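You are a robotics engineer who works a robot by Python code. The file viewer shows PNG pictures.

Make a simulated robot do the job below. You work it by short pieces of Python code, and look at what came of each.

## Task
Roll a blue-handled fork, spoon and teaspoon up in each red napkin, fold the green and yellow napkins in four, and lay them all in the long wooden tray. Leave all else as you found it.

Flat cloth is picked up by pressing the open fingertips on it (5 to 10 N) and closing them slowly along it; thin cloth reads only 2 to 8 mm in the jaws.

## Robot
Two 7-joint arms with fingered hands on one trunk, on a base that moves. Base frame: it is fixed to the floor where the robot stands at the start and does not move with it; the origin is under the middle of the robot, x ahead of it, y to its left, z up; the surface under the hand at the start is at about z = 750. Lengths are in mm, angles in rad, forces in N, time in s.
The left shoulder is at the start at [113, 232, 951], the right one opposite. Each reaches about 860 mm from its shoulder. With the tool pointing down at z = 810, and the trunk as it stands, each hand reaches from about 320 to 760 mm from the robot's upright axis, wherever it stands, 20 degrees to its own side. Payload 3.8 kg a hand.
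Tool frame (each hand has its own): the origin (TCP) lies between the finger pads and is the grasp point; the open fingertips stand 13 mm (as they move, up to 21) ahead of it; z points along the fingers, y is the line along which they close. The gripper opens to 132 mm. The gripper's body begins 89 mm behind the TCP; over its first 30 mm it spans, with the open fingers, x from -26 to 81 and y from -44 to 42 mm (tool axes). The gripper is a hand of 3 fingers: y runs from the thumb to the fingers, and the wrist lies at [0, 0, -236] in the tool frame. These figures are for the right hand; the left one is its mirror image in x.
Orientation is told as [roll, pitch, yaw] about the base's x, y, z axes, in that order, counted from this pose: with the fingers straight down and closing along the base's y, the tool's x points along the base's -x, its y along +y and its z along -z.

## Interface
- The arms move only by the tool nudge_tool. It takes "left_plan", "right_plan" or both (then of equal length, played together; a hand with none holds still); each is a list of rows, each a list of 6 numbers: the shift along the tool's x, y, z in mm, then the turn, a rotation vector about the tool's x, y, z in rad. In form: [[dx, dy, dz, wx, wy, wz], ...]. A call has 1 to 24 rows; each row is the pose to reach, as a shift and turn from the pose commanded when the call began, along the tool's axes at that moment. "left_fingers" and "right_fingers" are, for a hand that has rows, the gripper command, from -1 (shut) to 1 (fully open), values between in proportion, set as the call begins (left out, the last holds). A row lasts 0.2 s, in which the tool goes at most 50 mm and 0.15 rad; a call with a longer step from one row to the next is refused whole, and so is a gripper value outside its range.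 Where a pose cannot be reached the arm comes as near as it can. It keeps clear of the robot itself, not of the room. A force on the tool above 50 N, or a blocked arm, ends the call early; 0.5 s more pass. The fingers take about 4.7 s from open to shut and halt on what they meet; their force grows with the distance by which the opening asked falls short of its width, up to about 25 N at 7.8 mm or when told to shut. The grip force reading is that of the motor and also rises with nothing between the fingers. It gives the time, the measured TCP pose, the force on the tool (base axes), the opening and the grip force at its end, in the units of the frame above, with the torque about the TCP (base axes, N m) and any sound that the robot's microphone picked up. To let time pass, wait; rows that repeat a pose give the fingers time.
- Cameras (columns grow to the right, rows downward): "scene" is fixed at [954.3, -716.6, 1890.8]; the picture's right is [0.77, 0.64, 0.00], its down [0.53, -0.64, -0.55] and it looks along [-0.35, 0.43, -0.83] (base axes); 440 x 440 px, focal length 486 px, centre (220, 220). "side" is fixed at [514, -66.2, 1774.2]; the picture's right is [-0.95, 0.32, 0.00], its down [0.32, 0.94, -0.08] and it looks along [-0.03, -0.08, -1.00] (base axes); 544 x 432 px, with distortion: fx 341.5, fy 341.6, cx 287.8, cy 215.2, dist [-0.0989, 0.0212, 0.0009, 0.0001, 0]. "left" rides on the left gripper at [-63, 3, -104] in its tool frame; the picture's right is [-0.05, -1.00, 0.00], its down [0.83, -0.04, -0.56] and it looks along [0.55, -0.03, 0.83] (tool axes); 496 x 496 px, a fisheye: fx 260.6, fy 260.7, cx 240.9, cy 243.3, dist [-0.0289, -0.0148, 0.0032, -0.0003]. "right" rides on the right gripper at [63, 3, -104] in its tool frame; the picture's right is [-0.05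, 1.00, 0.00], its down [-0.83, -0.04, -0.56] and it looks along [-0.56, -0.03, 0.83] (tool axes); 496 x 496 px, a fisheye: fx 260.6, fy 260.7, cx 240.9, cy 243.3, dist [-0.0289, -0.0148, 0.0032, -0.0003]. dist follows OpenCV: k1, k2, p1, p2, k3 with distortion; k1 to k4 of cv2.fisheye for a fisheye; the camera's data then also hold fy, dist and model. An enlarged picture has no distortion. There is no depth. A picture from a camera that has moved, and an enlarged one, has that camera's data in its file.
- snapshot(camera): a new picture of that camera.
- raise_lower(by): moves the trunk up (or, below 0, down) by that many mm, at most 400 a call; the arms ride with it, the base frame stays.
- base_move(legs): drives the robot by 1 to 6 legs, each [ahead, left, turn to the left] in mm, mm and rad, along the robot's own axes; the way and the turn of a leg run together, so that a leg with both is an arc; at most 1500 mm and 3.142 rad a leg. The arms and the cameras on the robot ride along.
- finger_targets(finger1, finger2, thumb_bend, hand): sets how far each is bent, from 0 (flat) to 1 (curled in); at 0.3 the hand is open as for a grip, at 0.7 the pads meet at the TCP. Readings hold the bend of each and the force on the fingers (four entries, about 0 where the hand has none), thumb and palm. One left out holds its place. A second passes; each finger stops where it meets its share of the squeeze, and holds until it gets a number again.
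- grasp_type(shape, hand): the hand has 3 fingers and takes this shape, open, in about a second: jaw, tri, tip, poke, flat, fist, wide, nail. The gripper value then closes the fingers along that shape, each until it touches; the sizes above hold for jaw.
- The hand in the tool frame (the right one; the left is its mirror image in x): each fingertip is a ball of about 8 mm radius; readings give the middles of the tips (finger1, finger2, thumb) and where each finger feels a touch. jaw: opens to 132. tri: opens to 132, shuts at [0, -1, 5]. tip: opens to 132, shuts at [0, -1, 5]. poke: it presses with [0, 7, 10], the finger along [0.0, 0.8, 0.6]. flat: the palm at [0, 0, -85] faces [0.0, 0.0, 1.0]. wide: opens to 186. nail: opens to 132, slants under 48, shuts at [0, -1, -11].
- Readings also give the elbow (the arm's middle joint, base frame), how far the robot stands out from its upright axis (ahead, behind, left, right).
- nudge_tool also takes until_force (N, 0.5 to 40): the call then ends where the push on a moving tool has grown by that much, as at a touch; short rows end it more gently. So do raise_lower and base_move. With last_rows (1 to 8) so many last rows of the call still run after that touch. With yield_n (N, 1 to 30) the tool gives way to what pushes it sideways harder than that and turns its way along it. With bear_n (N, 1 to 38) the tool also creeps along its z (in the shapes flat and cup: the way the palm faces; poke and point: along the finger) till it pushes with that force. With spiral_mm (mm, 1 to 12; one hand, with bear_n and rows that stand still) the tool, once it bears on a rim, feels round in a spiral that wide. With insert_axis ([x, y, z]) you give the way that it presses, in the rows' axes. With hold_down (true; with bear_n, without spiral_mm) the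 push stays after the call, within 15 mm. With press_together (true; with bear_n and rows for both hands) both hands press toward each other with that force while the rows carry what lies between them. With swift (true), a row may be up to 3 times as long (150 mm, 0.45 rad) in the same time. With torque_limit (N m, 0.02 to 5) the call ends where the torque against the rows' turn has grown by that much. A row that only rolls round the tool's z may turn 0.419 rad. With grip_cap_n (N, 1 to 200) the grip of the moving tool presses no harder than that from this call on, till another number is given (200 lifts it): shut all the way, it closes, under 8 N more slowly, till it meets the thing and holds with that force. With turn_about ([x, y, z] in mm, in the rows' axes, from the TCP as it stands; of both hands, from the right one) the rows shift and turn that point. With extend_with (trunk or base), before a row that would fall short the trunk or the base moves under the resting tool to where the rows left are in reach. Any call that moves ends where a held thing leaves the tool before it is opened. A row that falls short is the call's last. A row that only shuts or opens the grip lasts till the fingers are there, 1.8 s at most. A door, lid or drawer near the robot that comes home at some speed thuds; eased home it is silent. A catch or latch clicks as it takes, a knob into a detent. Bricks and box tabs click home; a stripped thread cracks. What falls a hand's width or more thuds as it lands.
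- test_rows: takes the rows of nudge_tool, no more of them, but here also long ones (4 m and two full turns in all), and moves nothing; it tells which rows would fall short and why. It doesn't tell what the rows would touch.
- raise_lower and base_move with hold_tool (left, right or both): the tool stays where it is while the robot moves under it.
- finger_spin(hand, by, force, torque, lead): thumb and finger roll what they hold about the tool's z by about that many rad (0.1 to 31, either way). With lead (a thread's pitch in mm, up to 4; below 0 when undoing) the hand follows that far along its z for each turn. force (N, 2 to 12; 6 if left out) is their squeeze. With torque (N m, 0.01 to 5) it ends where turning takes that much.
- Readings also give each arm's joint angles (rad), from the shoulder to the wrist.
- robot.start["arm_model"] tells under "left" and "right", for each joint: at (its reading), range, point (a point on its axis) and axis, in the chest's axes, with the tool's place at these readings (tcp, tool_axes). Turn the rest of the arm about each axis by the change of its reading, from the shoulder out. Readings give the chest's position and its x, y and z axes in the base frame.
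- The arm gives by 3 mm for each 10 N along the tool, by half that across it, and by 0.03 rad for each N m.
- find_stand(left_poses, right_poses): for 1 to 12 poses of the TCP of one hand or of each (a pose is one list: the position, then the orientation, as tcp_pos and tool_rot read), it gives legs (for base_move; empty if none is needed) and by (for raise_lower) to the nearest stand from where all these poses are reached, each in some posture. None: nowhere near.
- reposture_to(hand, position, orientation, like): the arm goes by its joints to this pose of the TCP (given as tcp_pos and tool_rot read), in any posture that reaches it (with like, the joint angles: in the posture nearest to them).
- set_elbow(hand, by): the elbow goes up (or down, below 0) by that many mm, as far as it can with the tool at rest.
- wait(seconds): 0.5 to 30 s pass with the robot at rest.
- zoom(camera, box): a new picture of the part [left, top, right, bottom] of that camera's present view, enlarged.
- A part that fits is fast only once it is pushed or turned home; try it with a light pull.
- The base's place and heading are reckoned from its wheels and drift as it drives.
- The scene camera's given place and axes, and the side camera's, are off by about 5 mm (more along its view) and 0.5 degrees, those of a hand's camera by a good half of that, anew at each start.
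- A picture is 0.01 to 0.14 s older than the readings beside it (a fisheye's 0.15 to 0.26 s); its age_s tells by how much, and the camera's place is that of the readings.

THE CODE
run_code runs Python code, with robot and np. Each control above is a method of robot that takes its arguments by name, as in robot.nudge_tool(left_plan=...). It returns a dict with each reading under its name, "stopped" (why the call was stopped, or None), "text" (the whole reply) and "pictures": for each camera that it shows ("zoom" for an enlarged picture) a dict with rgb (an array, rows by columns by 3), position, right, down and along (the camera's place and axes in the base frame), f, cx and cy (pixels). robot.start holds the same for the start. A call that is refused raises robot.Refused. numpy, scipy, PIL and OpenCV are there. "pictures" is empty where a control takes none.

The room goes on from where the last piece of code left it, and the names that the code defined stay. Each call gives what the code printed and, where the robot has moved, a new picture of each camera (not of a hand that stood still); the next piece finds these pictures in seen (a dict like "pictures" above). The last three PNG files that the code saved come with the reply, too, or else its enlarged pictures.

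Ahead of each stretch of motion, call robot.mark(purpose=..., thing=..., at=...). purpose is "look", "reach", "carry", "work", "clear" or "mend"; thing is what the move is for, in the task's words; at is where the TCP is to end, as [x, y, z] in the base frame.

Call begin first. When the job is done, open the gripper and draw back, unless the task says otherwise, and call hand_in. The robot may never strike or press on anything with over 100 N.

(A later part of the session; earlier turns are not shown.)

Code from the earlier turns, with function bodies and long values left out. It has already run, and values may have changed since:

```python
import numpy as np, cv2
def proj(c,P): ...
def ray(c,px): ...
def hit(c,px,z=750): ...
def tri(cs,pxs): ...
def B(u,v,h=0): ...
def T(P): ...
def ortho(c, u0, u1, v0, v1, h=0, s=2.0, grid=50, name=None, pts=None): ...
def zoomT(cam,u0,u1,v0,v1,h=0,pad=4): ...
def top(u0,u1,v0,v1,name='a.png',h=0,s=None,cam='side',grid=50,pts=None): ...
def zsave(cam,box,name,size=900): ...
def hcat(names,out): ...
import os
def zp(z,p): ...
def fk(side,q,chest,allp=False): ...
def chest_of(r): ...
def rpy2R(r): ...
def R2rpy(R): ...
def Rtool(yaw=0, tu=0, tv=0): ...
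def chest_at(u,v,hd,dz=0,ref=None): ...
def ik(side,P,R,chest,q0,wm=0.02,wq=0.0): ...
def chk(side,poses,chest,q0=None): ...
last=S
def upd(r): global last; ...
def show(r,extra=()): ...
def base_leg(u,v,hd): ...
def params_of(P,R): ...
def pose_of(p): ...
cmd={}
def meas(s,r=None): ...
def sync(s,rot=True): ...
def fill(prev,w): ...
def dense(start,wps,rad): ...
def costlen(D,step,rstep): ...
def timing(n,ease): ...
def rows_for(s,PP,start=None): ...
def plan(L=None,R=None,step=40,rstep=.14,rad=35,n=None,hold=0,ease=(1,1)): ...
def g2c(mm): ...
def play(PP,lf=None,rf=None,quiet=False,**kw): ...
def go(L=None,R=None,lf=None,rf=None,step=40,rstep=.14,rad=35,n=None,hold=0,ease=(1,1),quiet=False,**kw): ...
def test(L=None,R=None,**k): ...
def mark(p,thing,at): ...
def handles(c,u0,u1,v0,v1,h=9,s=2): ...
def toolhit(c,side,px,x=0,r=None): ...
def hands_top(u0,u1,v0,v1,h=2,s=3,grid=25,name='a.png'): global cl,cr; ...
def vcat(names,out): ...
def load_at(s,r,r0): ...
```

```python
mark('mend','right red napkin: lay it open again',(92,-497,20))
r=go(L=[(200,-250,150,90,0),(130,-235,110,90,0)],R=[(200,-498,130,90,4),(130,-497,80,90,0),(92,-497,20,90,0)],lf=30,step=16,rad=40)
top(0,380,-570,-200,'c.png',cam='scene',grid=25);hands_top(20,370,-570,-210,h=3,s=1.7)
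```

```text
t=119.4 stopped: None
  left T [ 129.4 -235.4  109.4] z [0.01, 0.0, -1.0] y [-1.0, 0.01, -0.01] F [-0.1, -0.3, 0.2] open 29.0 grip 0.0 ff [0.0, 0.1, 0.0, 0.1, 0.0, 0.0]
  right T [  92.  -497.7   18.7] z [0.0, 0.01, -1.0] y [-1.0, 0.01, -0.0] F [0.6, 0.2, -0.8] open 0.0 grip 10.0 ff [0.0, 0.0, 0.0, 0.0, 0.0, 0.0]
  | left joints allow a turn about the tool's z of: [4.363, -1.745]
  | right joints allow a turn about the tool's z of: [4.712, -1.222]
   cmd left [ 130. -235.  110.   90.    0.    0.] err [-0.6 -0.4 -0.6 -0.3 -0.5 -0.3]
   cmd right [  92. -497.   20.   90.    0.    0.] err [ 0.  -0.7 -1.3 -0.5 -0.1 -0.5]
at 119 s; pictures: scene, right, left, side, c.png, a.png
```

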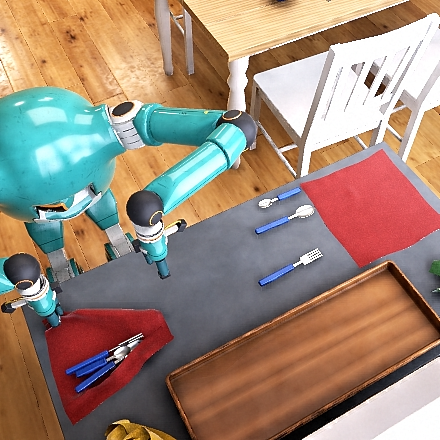

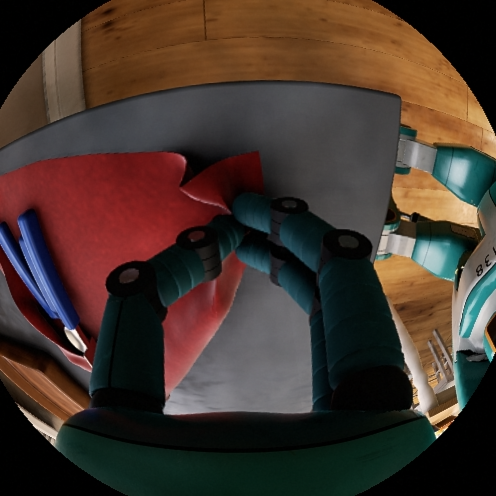

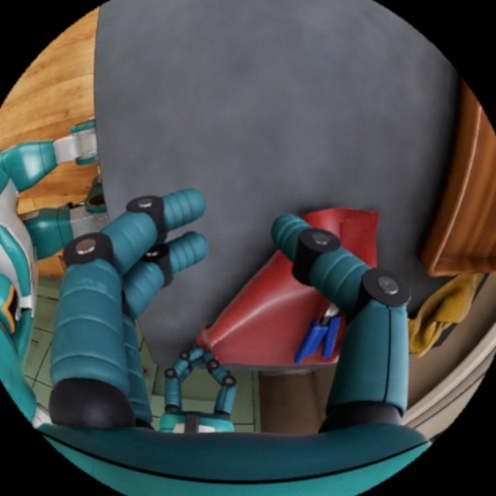

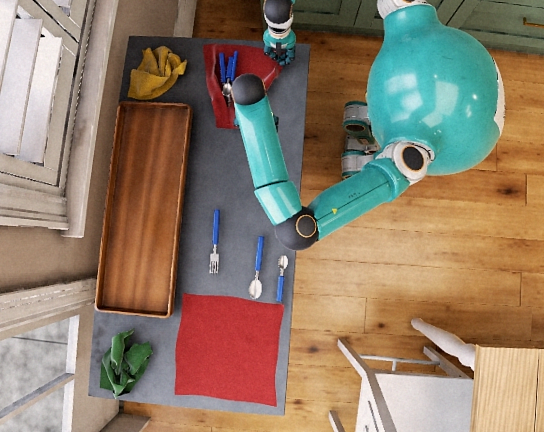

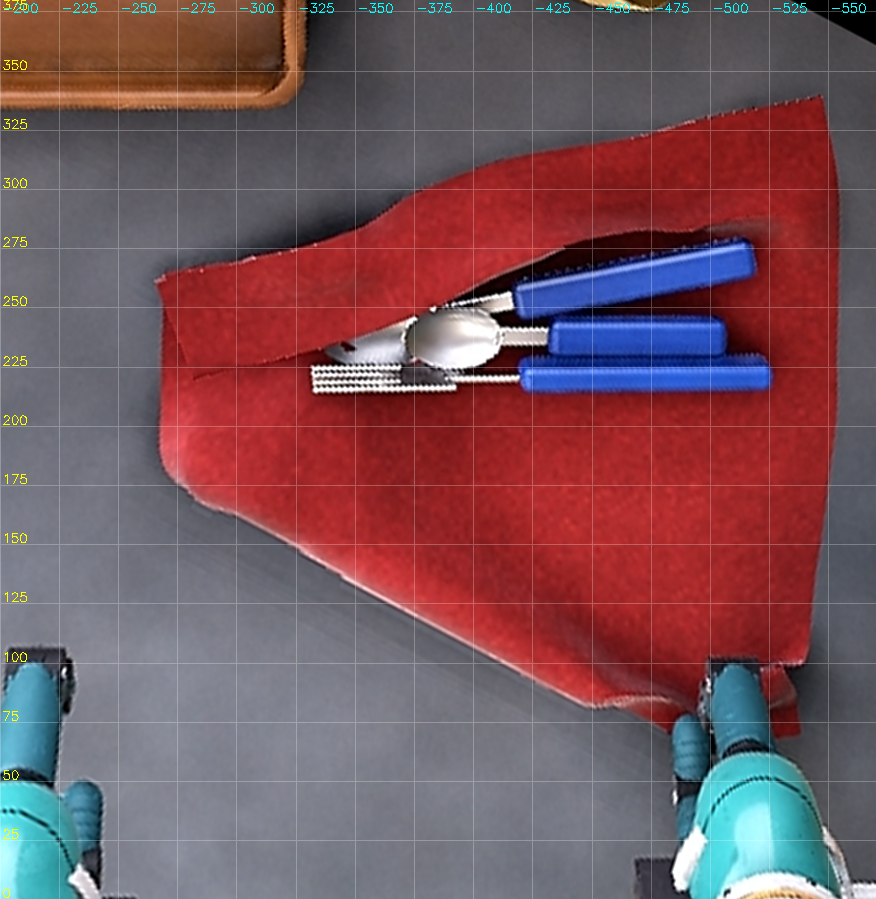

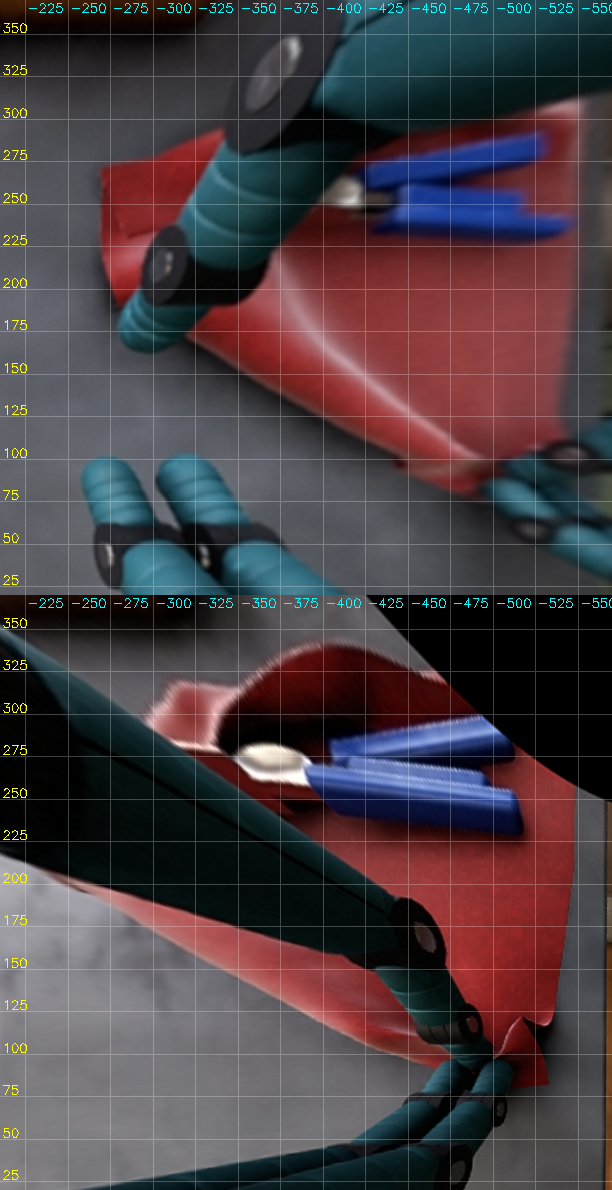

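```python
mark('clear','right red napkin',(110,-620,120))
go(R=[(92,-497,20)],rf=26,hold=3,quiet=True)
mark('mend','blue-handled fork and teaspoon: take off the napkin',(238,-476,16))
r=go(L=[(190,-350,100,90,0),(238,-476,80),(238,-476,45)],R=[(88,-499,70,85),(130,-660,130,10)],lf=34,step=35,rad=30)
c=robot.snapshot(camera='left')['pictures']['left'];ortho(c,170,320,-570,-300,10,3.5,25,'a.png')
```

```text
t=123.8 stopped: None
  left T [ 236.6 -476.1   43.7] z [0.0, 0.01, -1.0] y [-1.0, 0.01, -0.0] F [-0.2, -0.2, 0.2] open 32.6 grip 0.0 ff [0.0, 0.1, 0.1, 0.0, 0.2, 0.1]
  right T [ 128.2 -661.8  128.8] z [0.01, 0.01, -1.0] y [-0.16, 0.99, 0.01] F [0.3, 0.1, -0.4] open 26.4 grip 0.1 ff [0.0, 0.0, 0.0, 0.0, 0.0, 0.1]
  | left joints allow a turn about the tool's z of: [4.014, -1.92]
  | right joints allow a turn about the tool's z of: [3.84, -2.094]
   cmd left [ 238. -476.   45.   90.    0.    0.] err [-1.4 -0.1 -1.3 -0.3 -0.2 -0.5]
   cmd right [ 130. -660.  130.   10.    0.    0.] err [-1.8 -1.8 -1.2 -0.5 -0.4 -0.5]
at 124 s; pictures: scene, right, left, side, a.png
```

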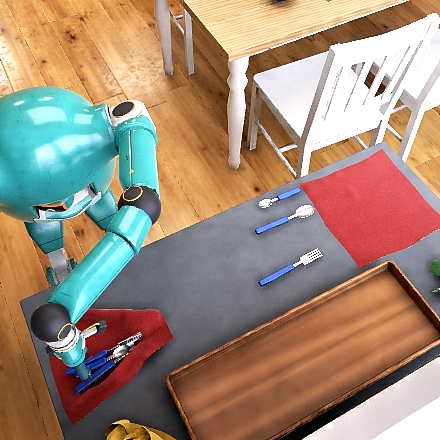

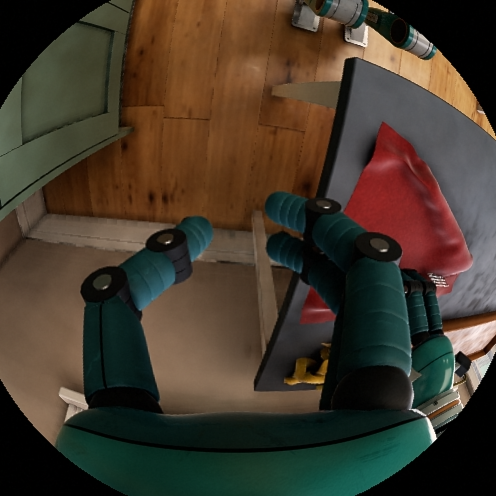

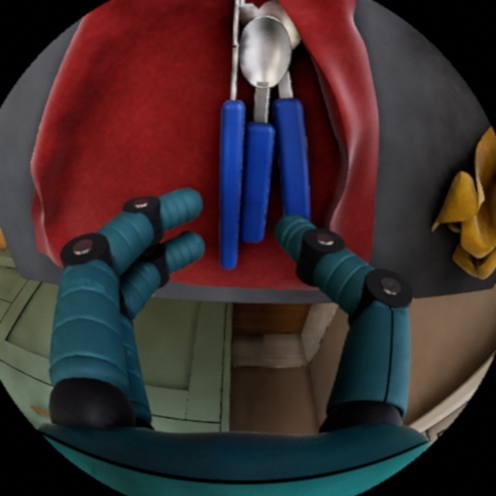

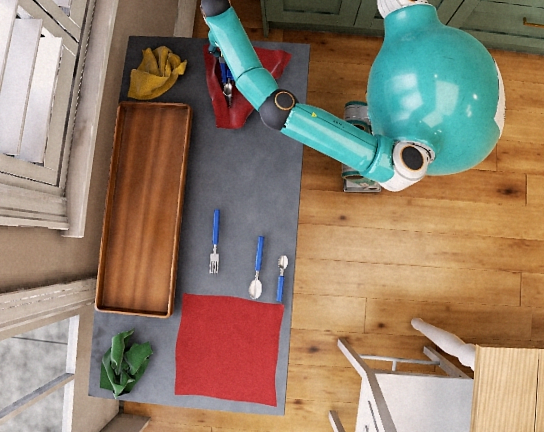

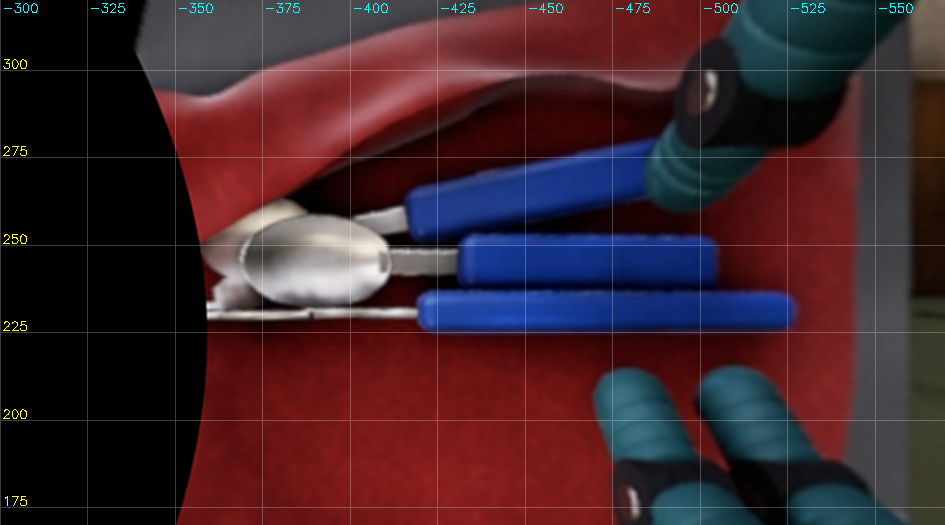

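```python
go(L=[(235.5,-483,30)],step=10,quiet=True)
r=go(L=[(235.5,-483,16.5)],step=4,ease=(0,0),until_force=7)
if meas('left')[2]<18:
    r=go(L=[(237.5,-483,16.5)],lf=0,n=3,hold=2,grip_cap_n=15)
```

```text
t=126.0 stopped: stopped in row 4 (left hand): the force on the tool changed by as much as was asked; the commanded pose now lies on the row's line, as far along as the tool got
  left T [ 234.1 -483.3   24. ] z [0.01, 0.01, -1.0] y [-1.0, 0.0, -0.01] F [-0.3, -0.1, 0.4] open 33.6 grip 0.1 ff [0.0, 0.0, 0.0, 0.1, 0.0, 0.0]
  right T [ 127.9 -661.5  128.5] z [0.01, 0.01, -1.0] y [-0.17, 0.99, 0.01] F [1.0, 0.4, -0.7] open 26.4 grip 0.1 ff [0.1, 0.1, 0.1, 0.0, 0.0, 0.0]
  | left joints allow a turn about the tool's z of: [4.014, -1.92]
  | stopped in row 4 (left hand): the force on the tool changed by as much as was asked; the commanded pose now lies on the row's line, as far along as the tool got
   cmd left [ 234.1 -483.3   23.9   90.     0.     0. ] err [ 0.   0.   0.1 -0.2 -0.4 -0.4]
at 126 s; pictures: scene, left, side
```

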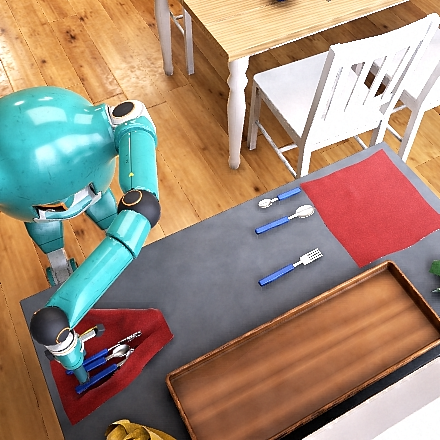

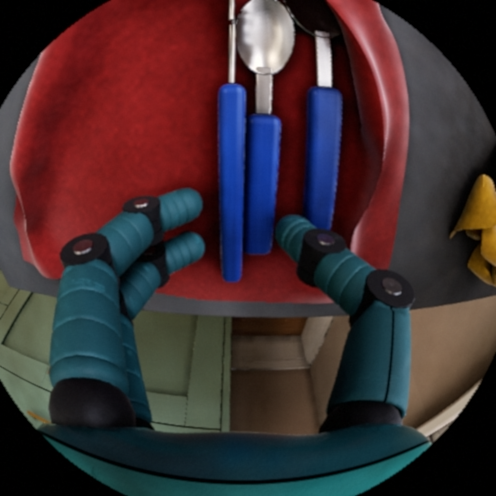

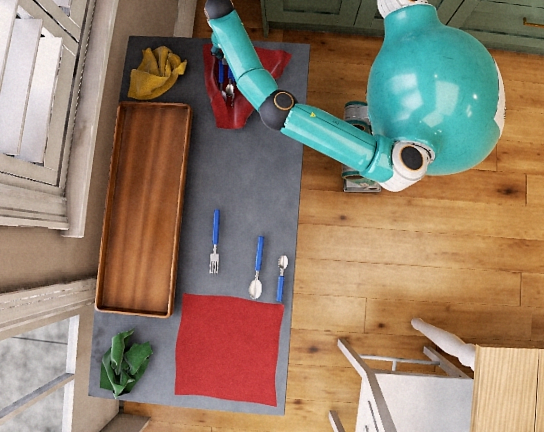

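```python
r=go(L=[(236,-478,21),(236,-478,16.5)],step=4,rad=3,ease=(0,0),until_force=7)
if meas('left')[2]<18:
    r=go(L=[(236,-478,16.5)],lf=0,hold=3,grip_cap_n=15)
```

```text
t=126.9 stopped: None
  left T [ 236.  -477.4   16. ] z [0.01, 0.01, -1.0] y [-1.0, 0.01, -0.01] F [-0.3, -0.2, 0.6] open 33.6 grip 0.1 ff [0.0, 0.0, 0.0, 0.0, 0.1, 0.1]
  right T [ 128.  -661.6  128.5] z [0.01, 0.01, -1.0] y [-0.17, 0.99, 0.01] F [1.0, 0.3, -0.8] open 26.4 grip 0.0 ff [0.1, 0.0, 0.0, 0.0, 0.1, 0.0]
  | left joints allow a turn about the tool's z of: [4.014, -1.92]
   cmd left [ 236.  -478.    16.5   90.     0.     0. ] err [-0.   0.6 -0.5 -0.3 -0.4 -0.4]
t=132.7 stopped: None
  left T [ 235.6 -477.8   20.2] z [0.01, 0.0, -1.0] y [-1.0, 0.01, -0.01] F [-0.8, 0.0, 6.4] open 19.2 grip 14.5 ff [6.2, 6.1, 0.0, 0.0, 13.6, 0.1]
  right T [ 127.6 -661.5  128.7] z [0.01, 0.01, -1.0] y [-0.17, 0.99, 0.0] F [0.8, 0.1, -0.7] open 26.4 grip 0.1 ff [0.0, 0.1, 0.0, 0.0, 0.0, 0.0]
  | left joints allow a turn about the tool's z of: [4.014, -1.92]
   cmd left [ 236.  -478.    16.5   90.     0.     0. ] err [-0.4  0.2  3.7 -0.3 -0.7 -0.3]
at 133 s; pictures: scene, left, side
```

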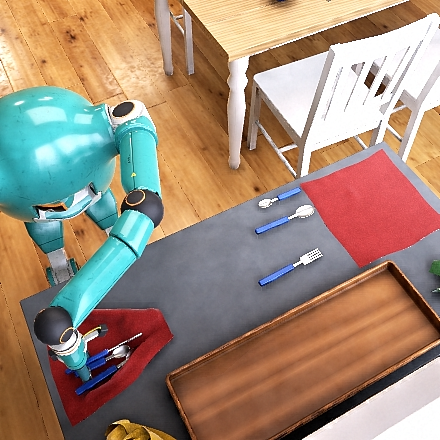

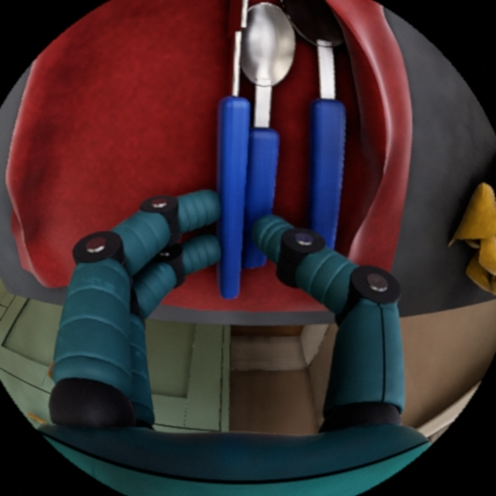

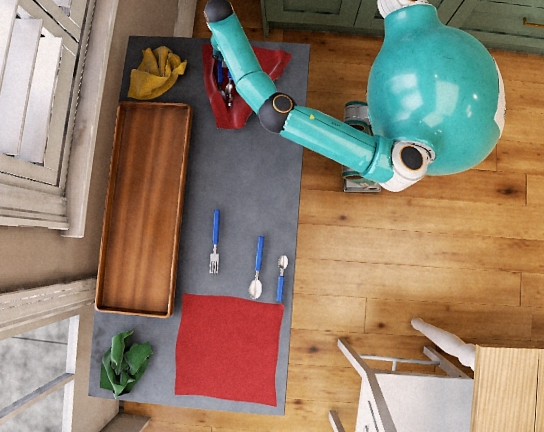

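```python
go(L=[(237.5,-476,17,90,2)],lf=35,hold=2,quiet=True)
r=go(L=[(237.5,-476,13.6,90,2)],n=2)
r=go(L=[(237.5,-476,13.6)],lf=0,hold=3,grip_cap_n=10)
```

```text
t=136.9 stopped: None
  left T [ 237.6 -475.8   14. ] z [-0.02, 0.01, -1.0] y [-1.0, 0.0, 0.02] F [0.5, -0.5, 2.3] open 36.2 grip 0.0 ff [0.1, 0.1, 0.0, 0.1, 1.3, 0.0]
  right T [ 127.9 -661.6  128.6] z [0.01, 0.01, -1.0] y [-0.17, 0.99, 0.01] F [0.8, 0.0, -0.8] open 26.4 grip 0.1 ff [0.0, 0.0, 0.0, 0.1, 0.0, 0.0]
  | left joints allow a turn about the tool's z of: [4.014, -1.92]
   cmd left [ 237.5 -476.    13.6   90.     2.     0. ] err [ 0.1  0.2  0.4 -0.2 -0.6 -0.3]
t=142.6 stopped: None
  left T [ 237.5 -475.9   14.1] z [-0.02, 0.01, -1.0] y [-1.0, 0.0, 0.02] F [0.8, -0.2, 2.7] open 21.8 grip 9.7 ff [4.5, 4.9, 0.0, 0.0, 11.0, 0.1]
  right T [ 127.9 -661.6  128.5] z [0.01, 0.01, -1.0] y [-0.17, 0.99, 0.01] F [0.9, 0.0, -0.7] open 26.4 grip 0.0 ff [0.0, 0.0, 0.0, 0.0, 0.0, 0.1]
  | left joints allow a turn about the tool's z of: [4.014, -1.92]
   cmd left [ 237.5 -476.    13.6   90.     2.     0. ] err [ 0.   0.1  0.5 -0.2 -0.6 -0.3]
at 143 s; pictures: scene, left, side
```

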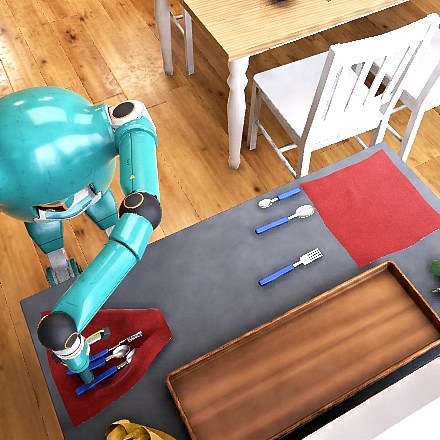

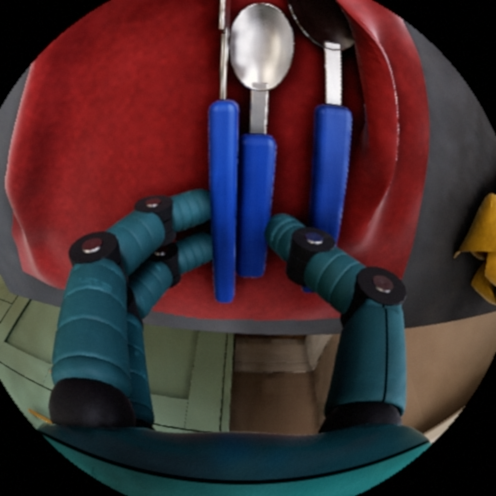

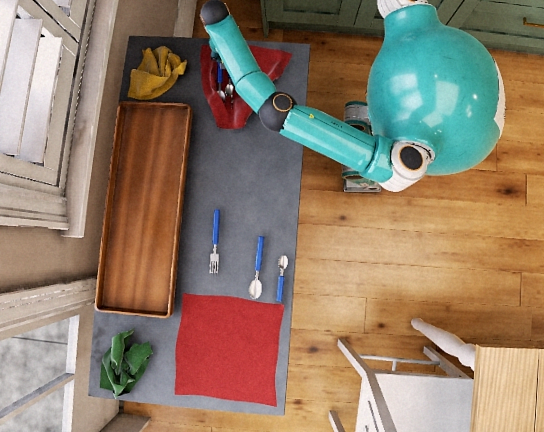

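```python
print(cmd,last['time_s'])
mark('mend','blue-handled fork and teaspoon: set beside the napkin',(110,-180,15))
r=go(L=[(237.5,-476,40)],step=9,ease=(1,0))
if r['left_opening']>18:
    r=go(L=[(235,-470,75),(110,-180,75),(110,-180,17)],step=35,ease=(0,1))
```

```text
{'left': array([ 237.5, -476. ,   13.6,   90. ,    2. ,    0. ]), 'right': array([ 130., -660.,  130.,   10.,    0.,    0.])} 142.6
t=144.3 stopped: None
  left T [ 237.6 -475.7   39.5] z [-0.03, 0.01, -1.0] y [-1.0, 0.0, 0.03] F [-0.3, -0.4, -0.1] open 21.8 grip 9.9 ff [4.7, 5.0, 0.1, 0.0, 9.4, 0.1]
  right T [ 127.9 -661.5  128.5] z [0.01, 0.01, -1.0] y [-0.17, 0.99, 0.01] F [0.8, 0.0, -0.6] open 26.4 grip 0.0 ff [0.1, 0.0, 0.0, 0.1, 0.1, 0.1]
  | left joints allow a turn about the tool's z of: [4.014, -2.094]
   cmd left [ 237.5 -476.    40.    90.     2.     0. ] err [ 0.1  0.3 -0.5 -0.2 -0.4 -0.3]
t=147.2 stopped: None
  left T [ 111.1 -178.7   17.5] z [-0.03, 0.01, -1.0] y [-1.0, 0.01, 0.03] F [-0.3, -0.3, -0.1] open 21.8 grip 9.6 ff [4.6, 5.0, 0.0, 0.0, 9.6, 0.0]
  right T [ 127.9 -661.5  128.5] z [0.01, 0.01, -1.0] y [-0.17, 0.99, 0.01] F [0.7, 0.0, -0.4] open 26.4 grip 0.0 ff [0.0, 0.1, 0.0, 0.0, 0.1, 0.0]
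  | left joints allow a turn about the tool's z of: [4.189, -1.745]
   cmd left [ 110. -180.   17.   90.    2.    0.] err [ 1.1  1.3  0.5 -0.3 -0.4 -0.5]
at 147 s; pictures: scene, left, side
```

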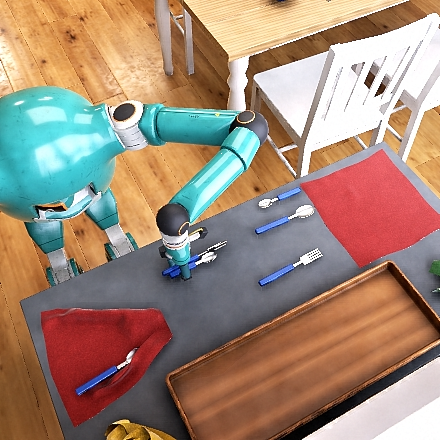

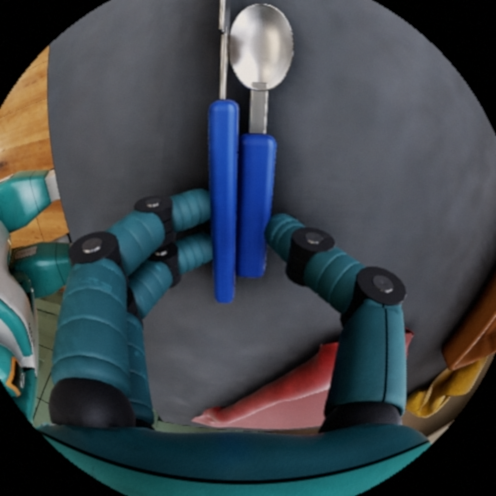

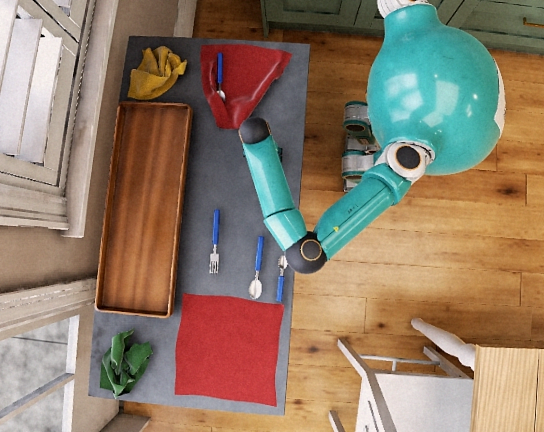

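```python
go(L=[(108,-180,20.5,90,-22)],n=3,quiet=True)
go(L=[(102,-180,25)],lf=48,n=4,hold=1,quiet=True)
cs=top(150,370,-570,-280,'b.png',h=9,cam='side',grid=25,s=2.5);hh=handles(cs,150,370,-570,-280)
mu,d=hh[0];d=d*np.sign(d[1]);g=mu+d*24+[1,1];yaw=np.degrees(np.arctan2(d[1],d[0]));print(g,yaw)
mark('mend','blue-handled spoon: take off the napkin',(g[0],g[1],15))
r=go(L=[(98,-180,70,90,-15),(g[0]-2,g[1],80,yaw,0),(g[0]-2,g[1],45)],lf=28,step=40)
c=robot.snapshot(camera='left')['pictures']['left'];ortho(c,170,320,-570,-300,10,3.5,25,'a.png');handles(c,170,320,-570,-300)
```

```text
handle c [ 276.6 -468.3] ang 95.6 ends [ 281.7 -519.6] [ 271.6 -416.8] w 15.5
[ 275.3 -443.4] 95.59185341294535
t=154.5 stopped: None
  left T [ 273.2 -443.5   45.3] z [0.0, 0.01, -1.0] y [-1.0, -0.09, -0.0] F [-0.4, -0.1, 0.6] open 27.1 grip 0.1 ff [0.1, 0.1, 0.0, 0.0, 0.0, 0.1]
  right T [ 128.1 -661.3  128.5] z [0.01, 0.01, -1.0] y [-0.17, 0.99, 0.0] F [0.5, -0.1, -1.0] open 26.4 grip 0.0 ff [0.0, 0.0, 0.1, 0.0, 0.0, 0.1]
  | left joints allow a turn about the tool's z of: [4.014, -1.92]
   cmd left [ 273.3 -443.4   45.    95.6    0.     0. ] err [-0.1 -0.   0.3 -0.3 -0.2 -0.5]
handle c [ 279.2 -463.5] ang 95.3 ends [ 283.8 -513.2] [ 274.7 -414.1] w 14.5
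at 154 s; pictures: scene, left, side, b.png, a.png
```

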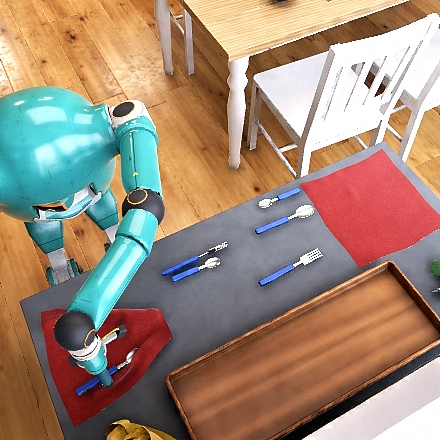

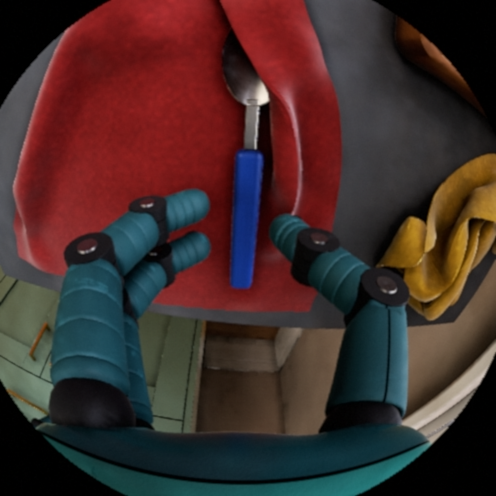

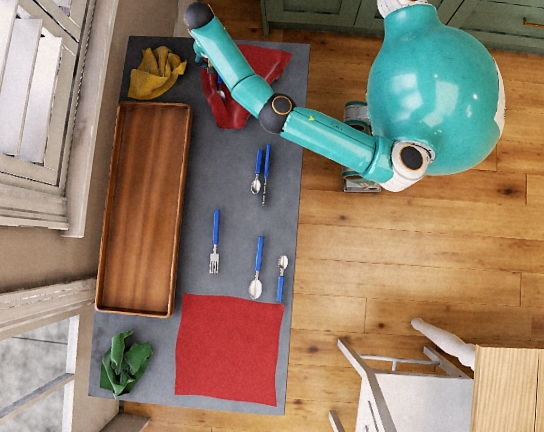

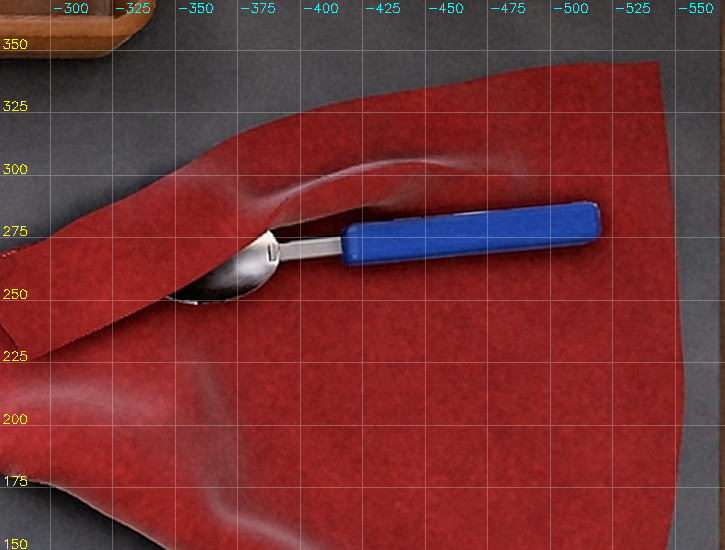

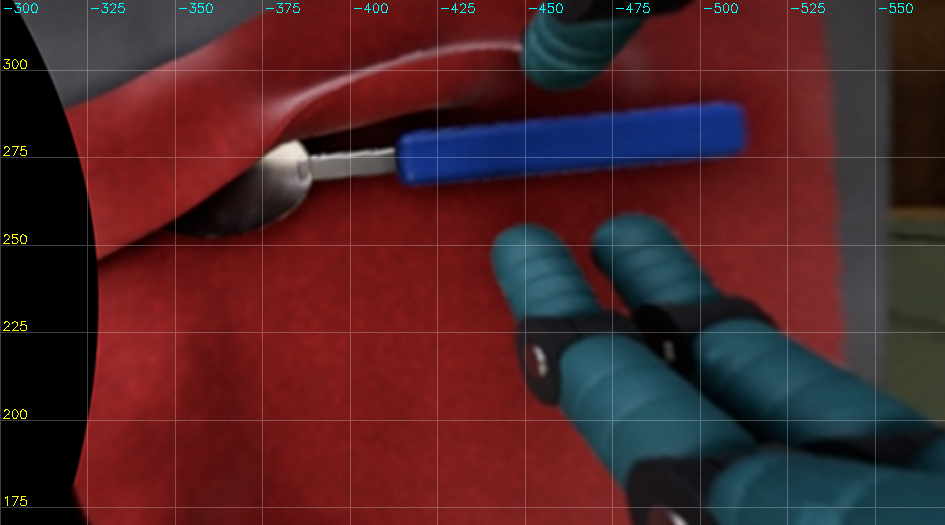

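```python
go(L=[(280,-478,35,95.3,1.5),(280,-478,14.3)],step=12,rad=8,quiet=True)
r=go(L=[(280,-478,14.3)],lf=0,hold=2,grip_cap_n=12)
if 9<r['left_opening']<18:
    r=go(L=[(277,-478,18),(245,-490,22),(235,-490,60)],step=12,rad=10)
```

```text
t=157.5 stopped: None
  left T [ 278.8 -474.9   31.4] z [-0.02, 0.01, -1.0] y [-1.0, -0.09, 0.02] F [-0.2, -0.1, 0.5] open 0.0 grip 3.0 ff [0.0, 0.0, 0.1, 0.0, 0.1, 0.0]
  right T [ 127.9 -661.5  128.5] z [0.01, 0.01, -1.0] y [-0.17, 0.99, 0.01] F [0.6, 0.0, -0.8] open 26.4 grip 0.1 ff [0.1, 0.0, 0.0, 0.0, 0.0, 0.0]
  | left joints allow a turn about the tool's z of: [3.84, -2.269]
   cmd left [ 280.  -478.    14.3   95.3    1.5    0. ] err [-1.2  3.1 17.1 -0.4 -0.4 -0.4]
at 158 s; pictures: scene, left, side
```

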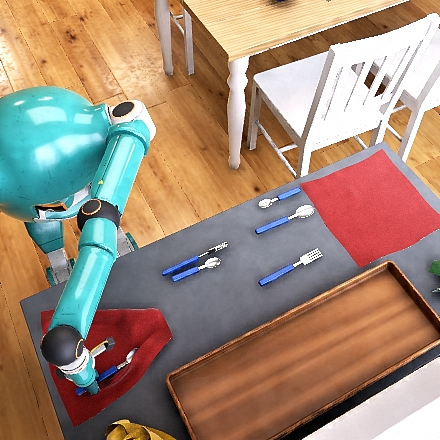

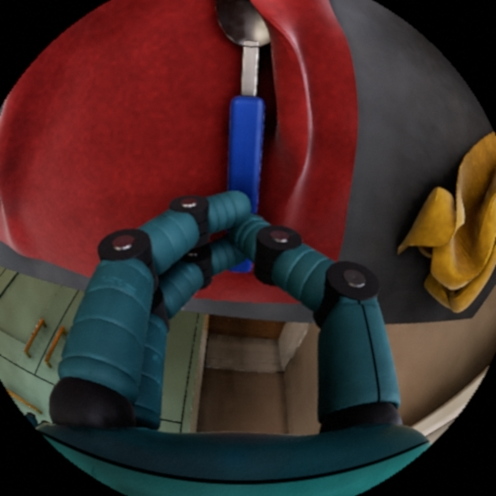

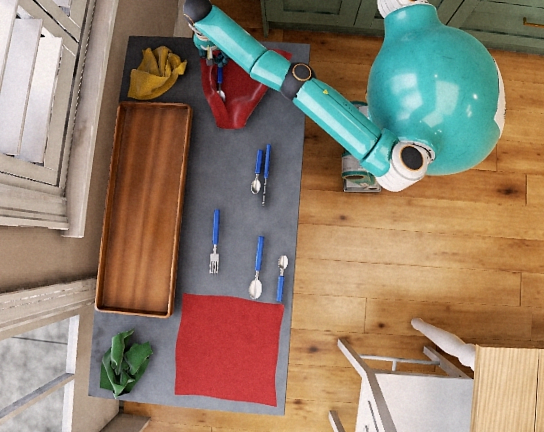

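```python
print(r['text'][-900:]);print(r['left_joint angles'],r['chest position'])
sync('left',rot=False)
for w in[(278,-455,14.3,95.3,1.5,0),(279,-465,14.3,95.3,1,4),(280,-475,14.3,95.3,1,6)]: test(L=[w])
```

```text
71, 0.152, -1.356, 1.684, 0.74]
left_elbow: [371.0, -428.0, 983.9]
right_tcp_pos: [329.4, -780.7, 878.5]
right_tool_rot: [0.007, -0.008, -0.225]
right_wrist_force: [0.6, 0.0, -0.8]
right_mean force: [0.56, 0.1, -0.79]
right_moment: [0.01, 0.11, -0.01]
right_opening: 26.4
right_grasp_force: 0.1
right_shape: jaw
right_bend: [0.62, 0.62, 0.62]
right_finger forces: [0.1, 0.0, 0.0, 0.0, 0.0, 0.0]
right_fingertips: [[12.4, 21.0, 5.1], [-12.7, 21.8, 4.9], [-0.7, -22.5, 3.9]]
right_joint angles: [2.47, 1.632, -1.433, 1.943, 1.963, -1.737, -0.855]
right_elbow: [58.0, -894.0, 1051.1]
left joints allow a turn about the tool's z of: [3.84, -2.269]
trunk travel left (down, up): [-235.0, 247.0]
robot x, y, heading: [0.8, -331.4, -0.386]
stands out: [680.0, 300.0, 320.0, 570.0]
chest position: [62.6, -356.7, 941.2]
chest axes: [[0.7479, -0.3041, -0.59], [0.3766, 0.9264, 0.0], [0.5466, -0.2222, 0.8074]]
[2.431, 0.012, -1.471, 0.152, -1.356, 1.684, 0.74] [62.6, -356.7, 941.2]
N 1 every row is in reach
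left fingertips at the last pose, as now bent (base frame): [[547.0, -635.0, 759.0], [541.0, -658.0, 759.0], [552.0, -649.0, 761.0]]
N 1 every row is in reach
left fingertips at the last pose, as now bent (base frame): [[544.0, -645.0, 758.0], [538.0, -668.0, 760.0], [549.0, -659.0, 761.0]]
N 1 every row is in reach
left fingertips at the last pose, as now bent (base frame): [[541.0, -655.0, 758.0], [535.0, -678.0, 760.0], [546.0, -669.0, 761.0]]
at 158 s; pictures: scene, side
```

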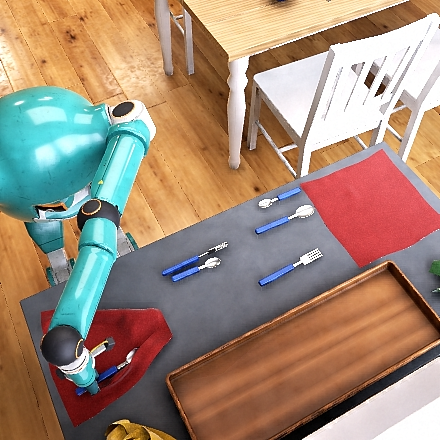

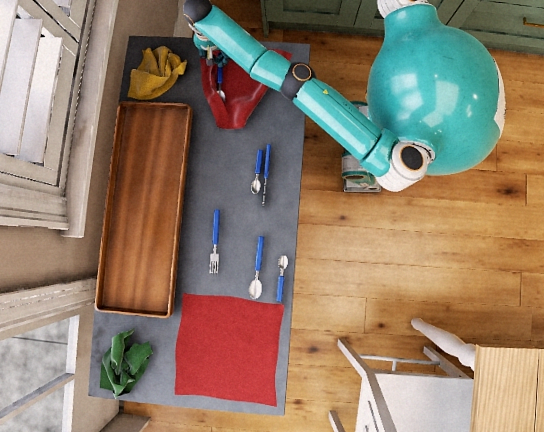

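```python
_play=play
class Short(Exception): pass
def play(PP,lf=None,rf=None,quiet=False,force=False,**kw):
    N=len(next(iter(PP.values())));idx=np.unique(np.linspace(0,N-1,min(N,24)).round().astype(int))
    if not force and any(np.abs(PP[s]-cmd[s]).max()>.01 for s in PP):
        t=robot.test_rows(**{s+'_plan':rows_for(s,PP[s][idx]) for s in PP})['text']
        if 'every row is in reach' not in t: raise Short(t)
    r=_play(PP,lf,rf,quiet,**kw)
    if quiet:
        if r['stopped']: print('STOPPED',r['stopped'])
        for s in PP:
            e=meas(s)-cmd[s]
            if np.linalg.norm(e[:3])>5: print('OFF',s,e)
    return r
go(L=[(278.5,-462,32,95.3,1.5,2)],lf=26,n=3,hold=2,quiet=True)
r=go(L=[(278.5,-462,14.3)],step=8)
r=go(L=[(278.5,-462,14.3)],lf=0,hold=2,grip_cap_n=12)
if 9<r['left_opening']<18:
    r=go(L=[(275,-462,18),(243,-475,22),(232,-472,60)],step=12,rad=10)
```

```text
t=159.8 stopped: None
  left T [ 278.  -461.5   14. ] z [-0.02, -0.03, -1.0] y [-1.0, -0.09, 0.02] F [-0.1, -0.2, 0.9] open 25.9 grip 0.0 ff [0.0, 0.0, 0.0, 0.0, 0.1, 0.0]
  right T [ 127.8 -661.5  128.6] z [0.01, 0.01, -1.0] y [-0.17, 0.99, 0.01] F [0.3, 0.0, -0.7] open 26.4 grip 0.1 ff [0.0, 0.1, 0.0, 0.0, 0.0, 0.1]
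  | left joints allow a turn about the tool's z of: [3.84, -2.094]
   cmd left [ 278.5 -462.    14.3   95.3    1.5    2. ] err [-0.5  0.5 -0.3 -0.1 -0.3 -0.4]
t=161.4 stopped: None
  left T [ 278.2 -461.7   14.4] z [-0.02, -0.03, -1.0] y [-1.0, -0.09, 0.02] F [0.5, -0.3, 2.0] open 8.9 grip 11.6 ff [5.8, 7.2, 0.0, 0.0, 14.4, 0.1]
  right T [ 127.9 -661.6  128.5] z [0.01, 0.01, -1.0] y [-0.17, 0.99, 0.01] F [0.4, 0.0, -0.9] open 26.4 grip 0.0 ff [0.1, 0.0, 0.0, 0.0, 0.1, 0.1]
  | left joints allow a turn about the tool's z of: [3.84, -2.094]
   cmd left [ 278.5 -462.    14.3   95.3    1.5    2. ] err [-0.3  0.3  0.1 -0.1 -0.4 -0.4]
at 161 s; pictures: scene, left, side
```

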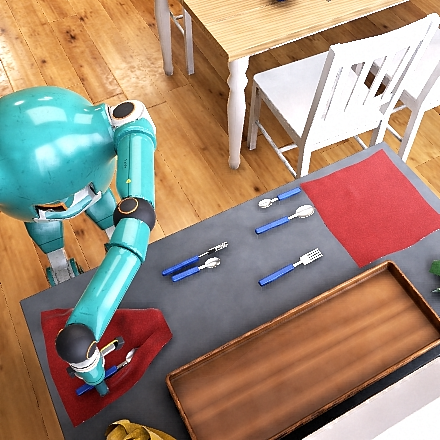

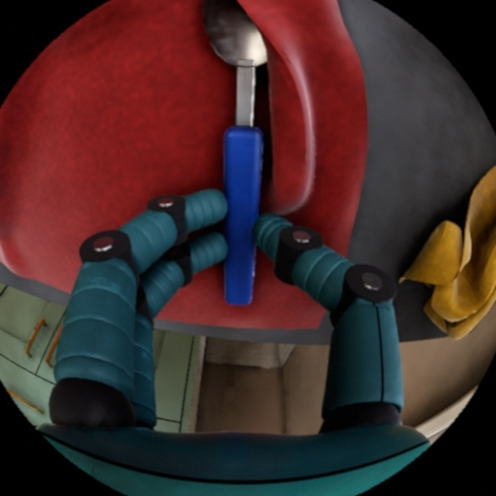

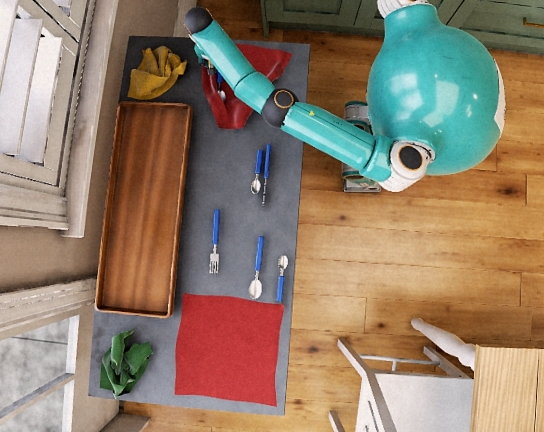

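```python
r=go(L=[(275,-462,19),(243,-474,23),(232,-470,62)],step=12,rad=10)
```

```text
t=163.4 stopped: None
  left T [ 231.6 -469.3   62. ] z [-0.02, -0.03, -1.0] y [-1.0, -0.09, 0.02] F [-0.1, -0.3, 0.0] open 8.6 grip 12.3 ff [5.8, 7.2, 0.0, 0.0, 12.9, 0.0]
  right T [ 127.9 -661.5  128.5] z [0.01, 0.01, -1.0] y [-0.17, 0.99, 0.01] F [0.2, 0.2, -0.8] open 26.4 grip 0.1 ff [0.0, 0.0, 0.0, 0.0, 0.1, 0.0]
  | left joints allow a turn about the tool's z of: [4.189, -1.92]
   cmd left [ 232.  -470.    62.    95.3    1.5    2. ] err [-0.4  0.7  0.  -0.1 -0.6 -0.3]
at 163 s; pictures: scene, left, side
```

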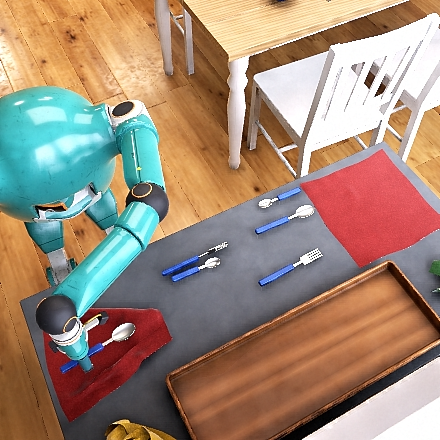

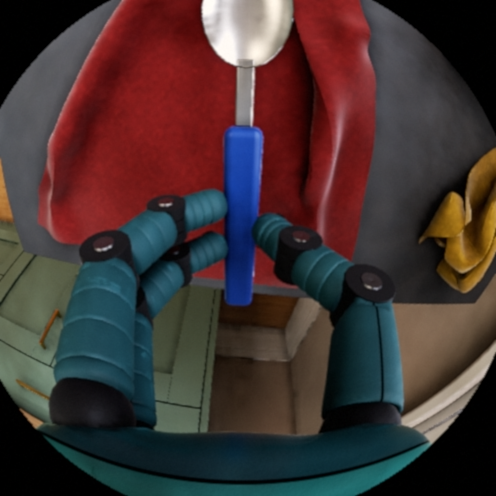

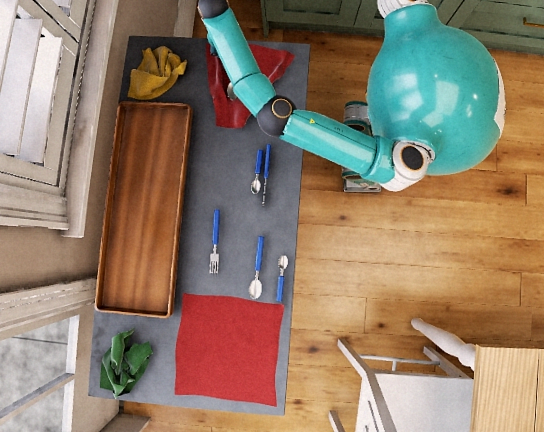

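```python
mark('mend','blue-handled spoon: set beside the napkin',(190,-180,14))
r=go(L=[(190,-180,66,90,1.5,2),(190,-180,14.5)],step=35,quiet=True)
go(L=[(190,-180,14.5)],lf=28,hold=2,quiet=True)
top(0,380,-600,-30,'a.png',cam='scene',grid=25,s=1.9);top(0,380,-600,-230,'b.png',cam='side',grid=25,s=2);
```

```text
at 168 s; pictures: scene, left, side, a.png, b.png
```

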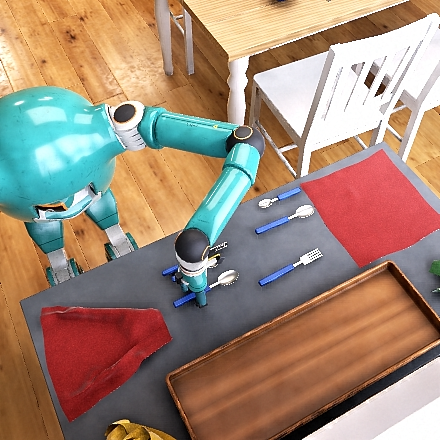

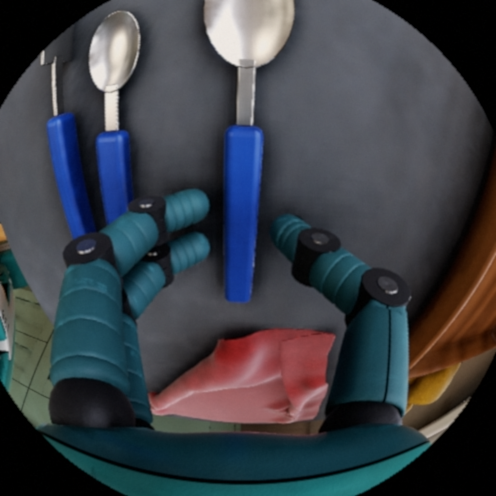

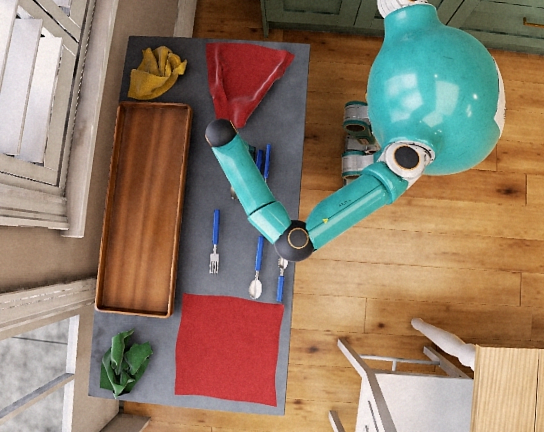

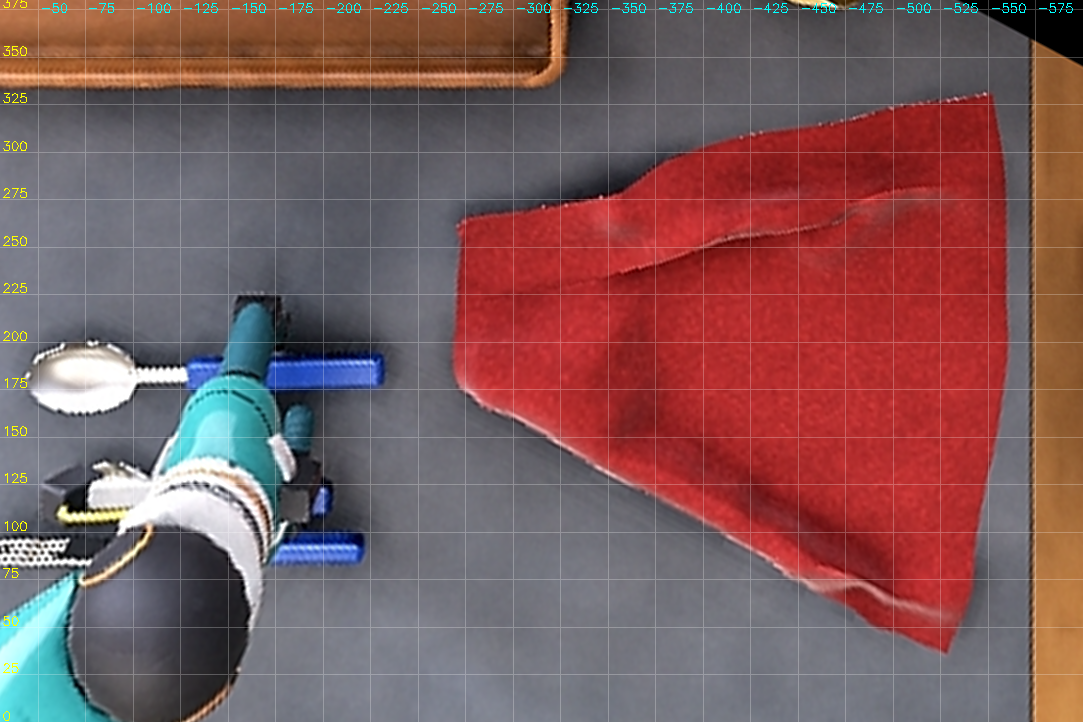

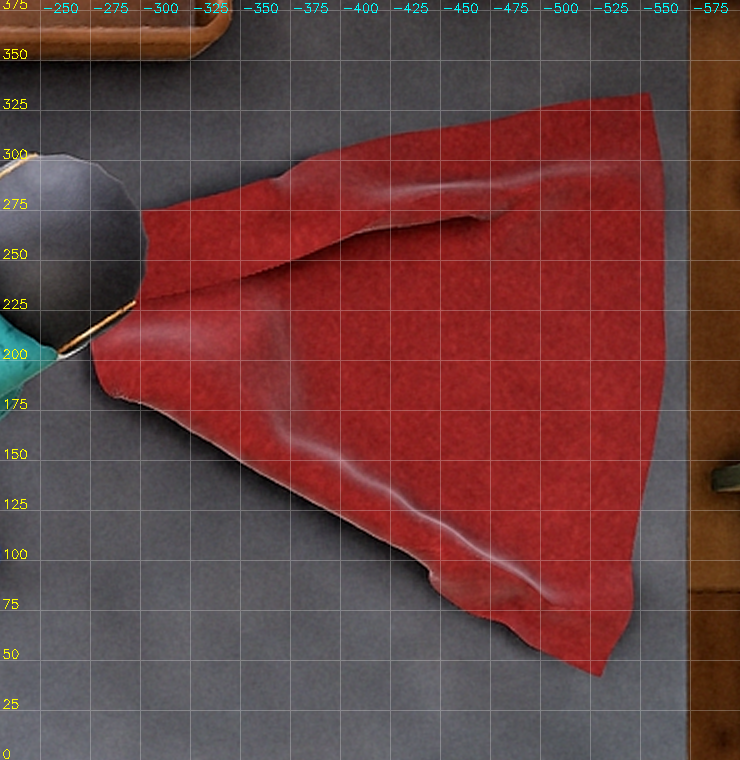

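```python
mark('mend','right red napkin: take its two free corners',(193,-522,15))
r=go(L=[(190,-180,75,85,0,0),(81,-514,85,-15,.5),(81,-514,40)],R=[(306,-560,110,8,.5),(306,-530,80),(306,-530,40)],lf=28,rf=28,step=40,rad=30);print(r['left_joint angles'],r['right_joint angles'])
def hand_top(s,half=80,h=1.5,sc=4.5,name='a.png',grid=25,ctr=None):
    c=robot.snapshot(camera=s)['pictures'][s];m=meas(s);P,R=pose_of(m);u,v=m[:2] if ctr is None else ctr
    tips=[T(P+R@np.array(t)) for t in last[s+'_fingertips']]
    ortho(c,u-half,u+half,v-half,v+half,h,sc,grid,name,pts=tips);return c
def both_top(name='a.png',**k):
    hand_top('left',name='t1.png',**k);hand_top('right',name='t2.png',**k);hcat(['t1.png','t2.png'],name);os.remove('t1.png');os.remove('t2.png')
both_top(half=70)
```

```text
t=171.2 stopped: None
  left T [  80.4 -513.8   38.4] z [0.0, 0.01, -1.0] y [0.26, 0.97, 0.01] F [-0.1, 0.0, 0.5] open 28.8 grip 0.1 ff [0.0, 0.1, 0.1, 0.0, 0.0, 0.1]
  right T [ 305.4 -531.3   40.6] z [-0.01, 0.01, -1.0] y [-0.13, 0.99, 0.01] F [0.4, -0.2, -0.4] open 28.1 grip 0.0 ff [0.0, 0.0, 0.1, 0.1, 0.0, 0.0]
  | left joints allow a turn about the tool's z of: [2.793, -3.491]
  | right joints allow a turn about the tool's z of: [4.014, -1.92]
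   cmd left [  81.  -514.    40.   -15.     0.5    0. ] err [-0.6  0.2 -1.6  0.  -0.6 -0.4]
   cmd right [ 306.  -530.    40.     8.     0.5    0. ] err [-0.6 -1.3  0.6 -0.4 -0.2 -0.4]
[2.407, 0.365, -1.323, 1.485, -1.382, 1.609, -0.19] [2.323, 0.951, -1.511, 1.175, 1.813, -1.587, -0.97]
at 171 s; pictures: scene, right, left, side, a.png
```

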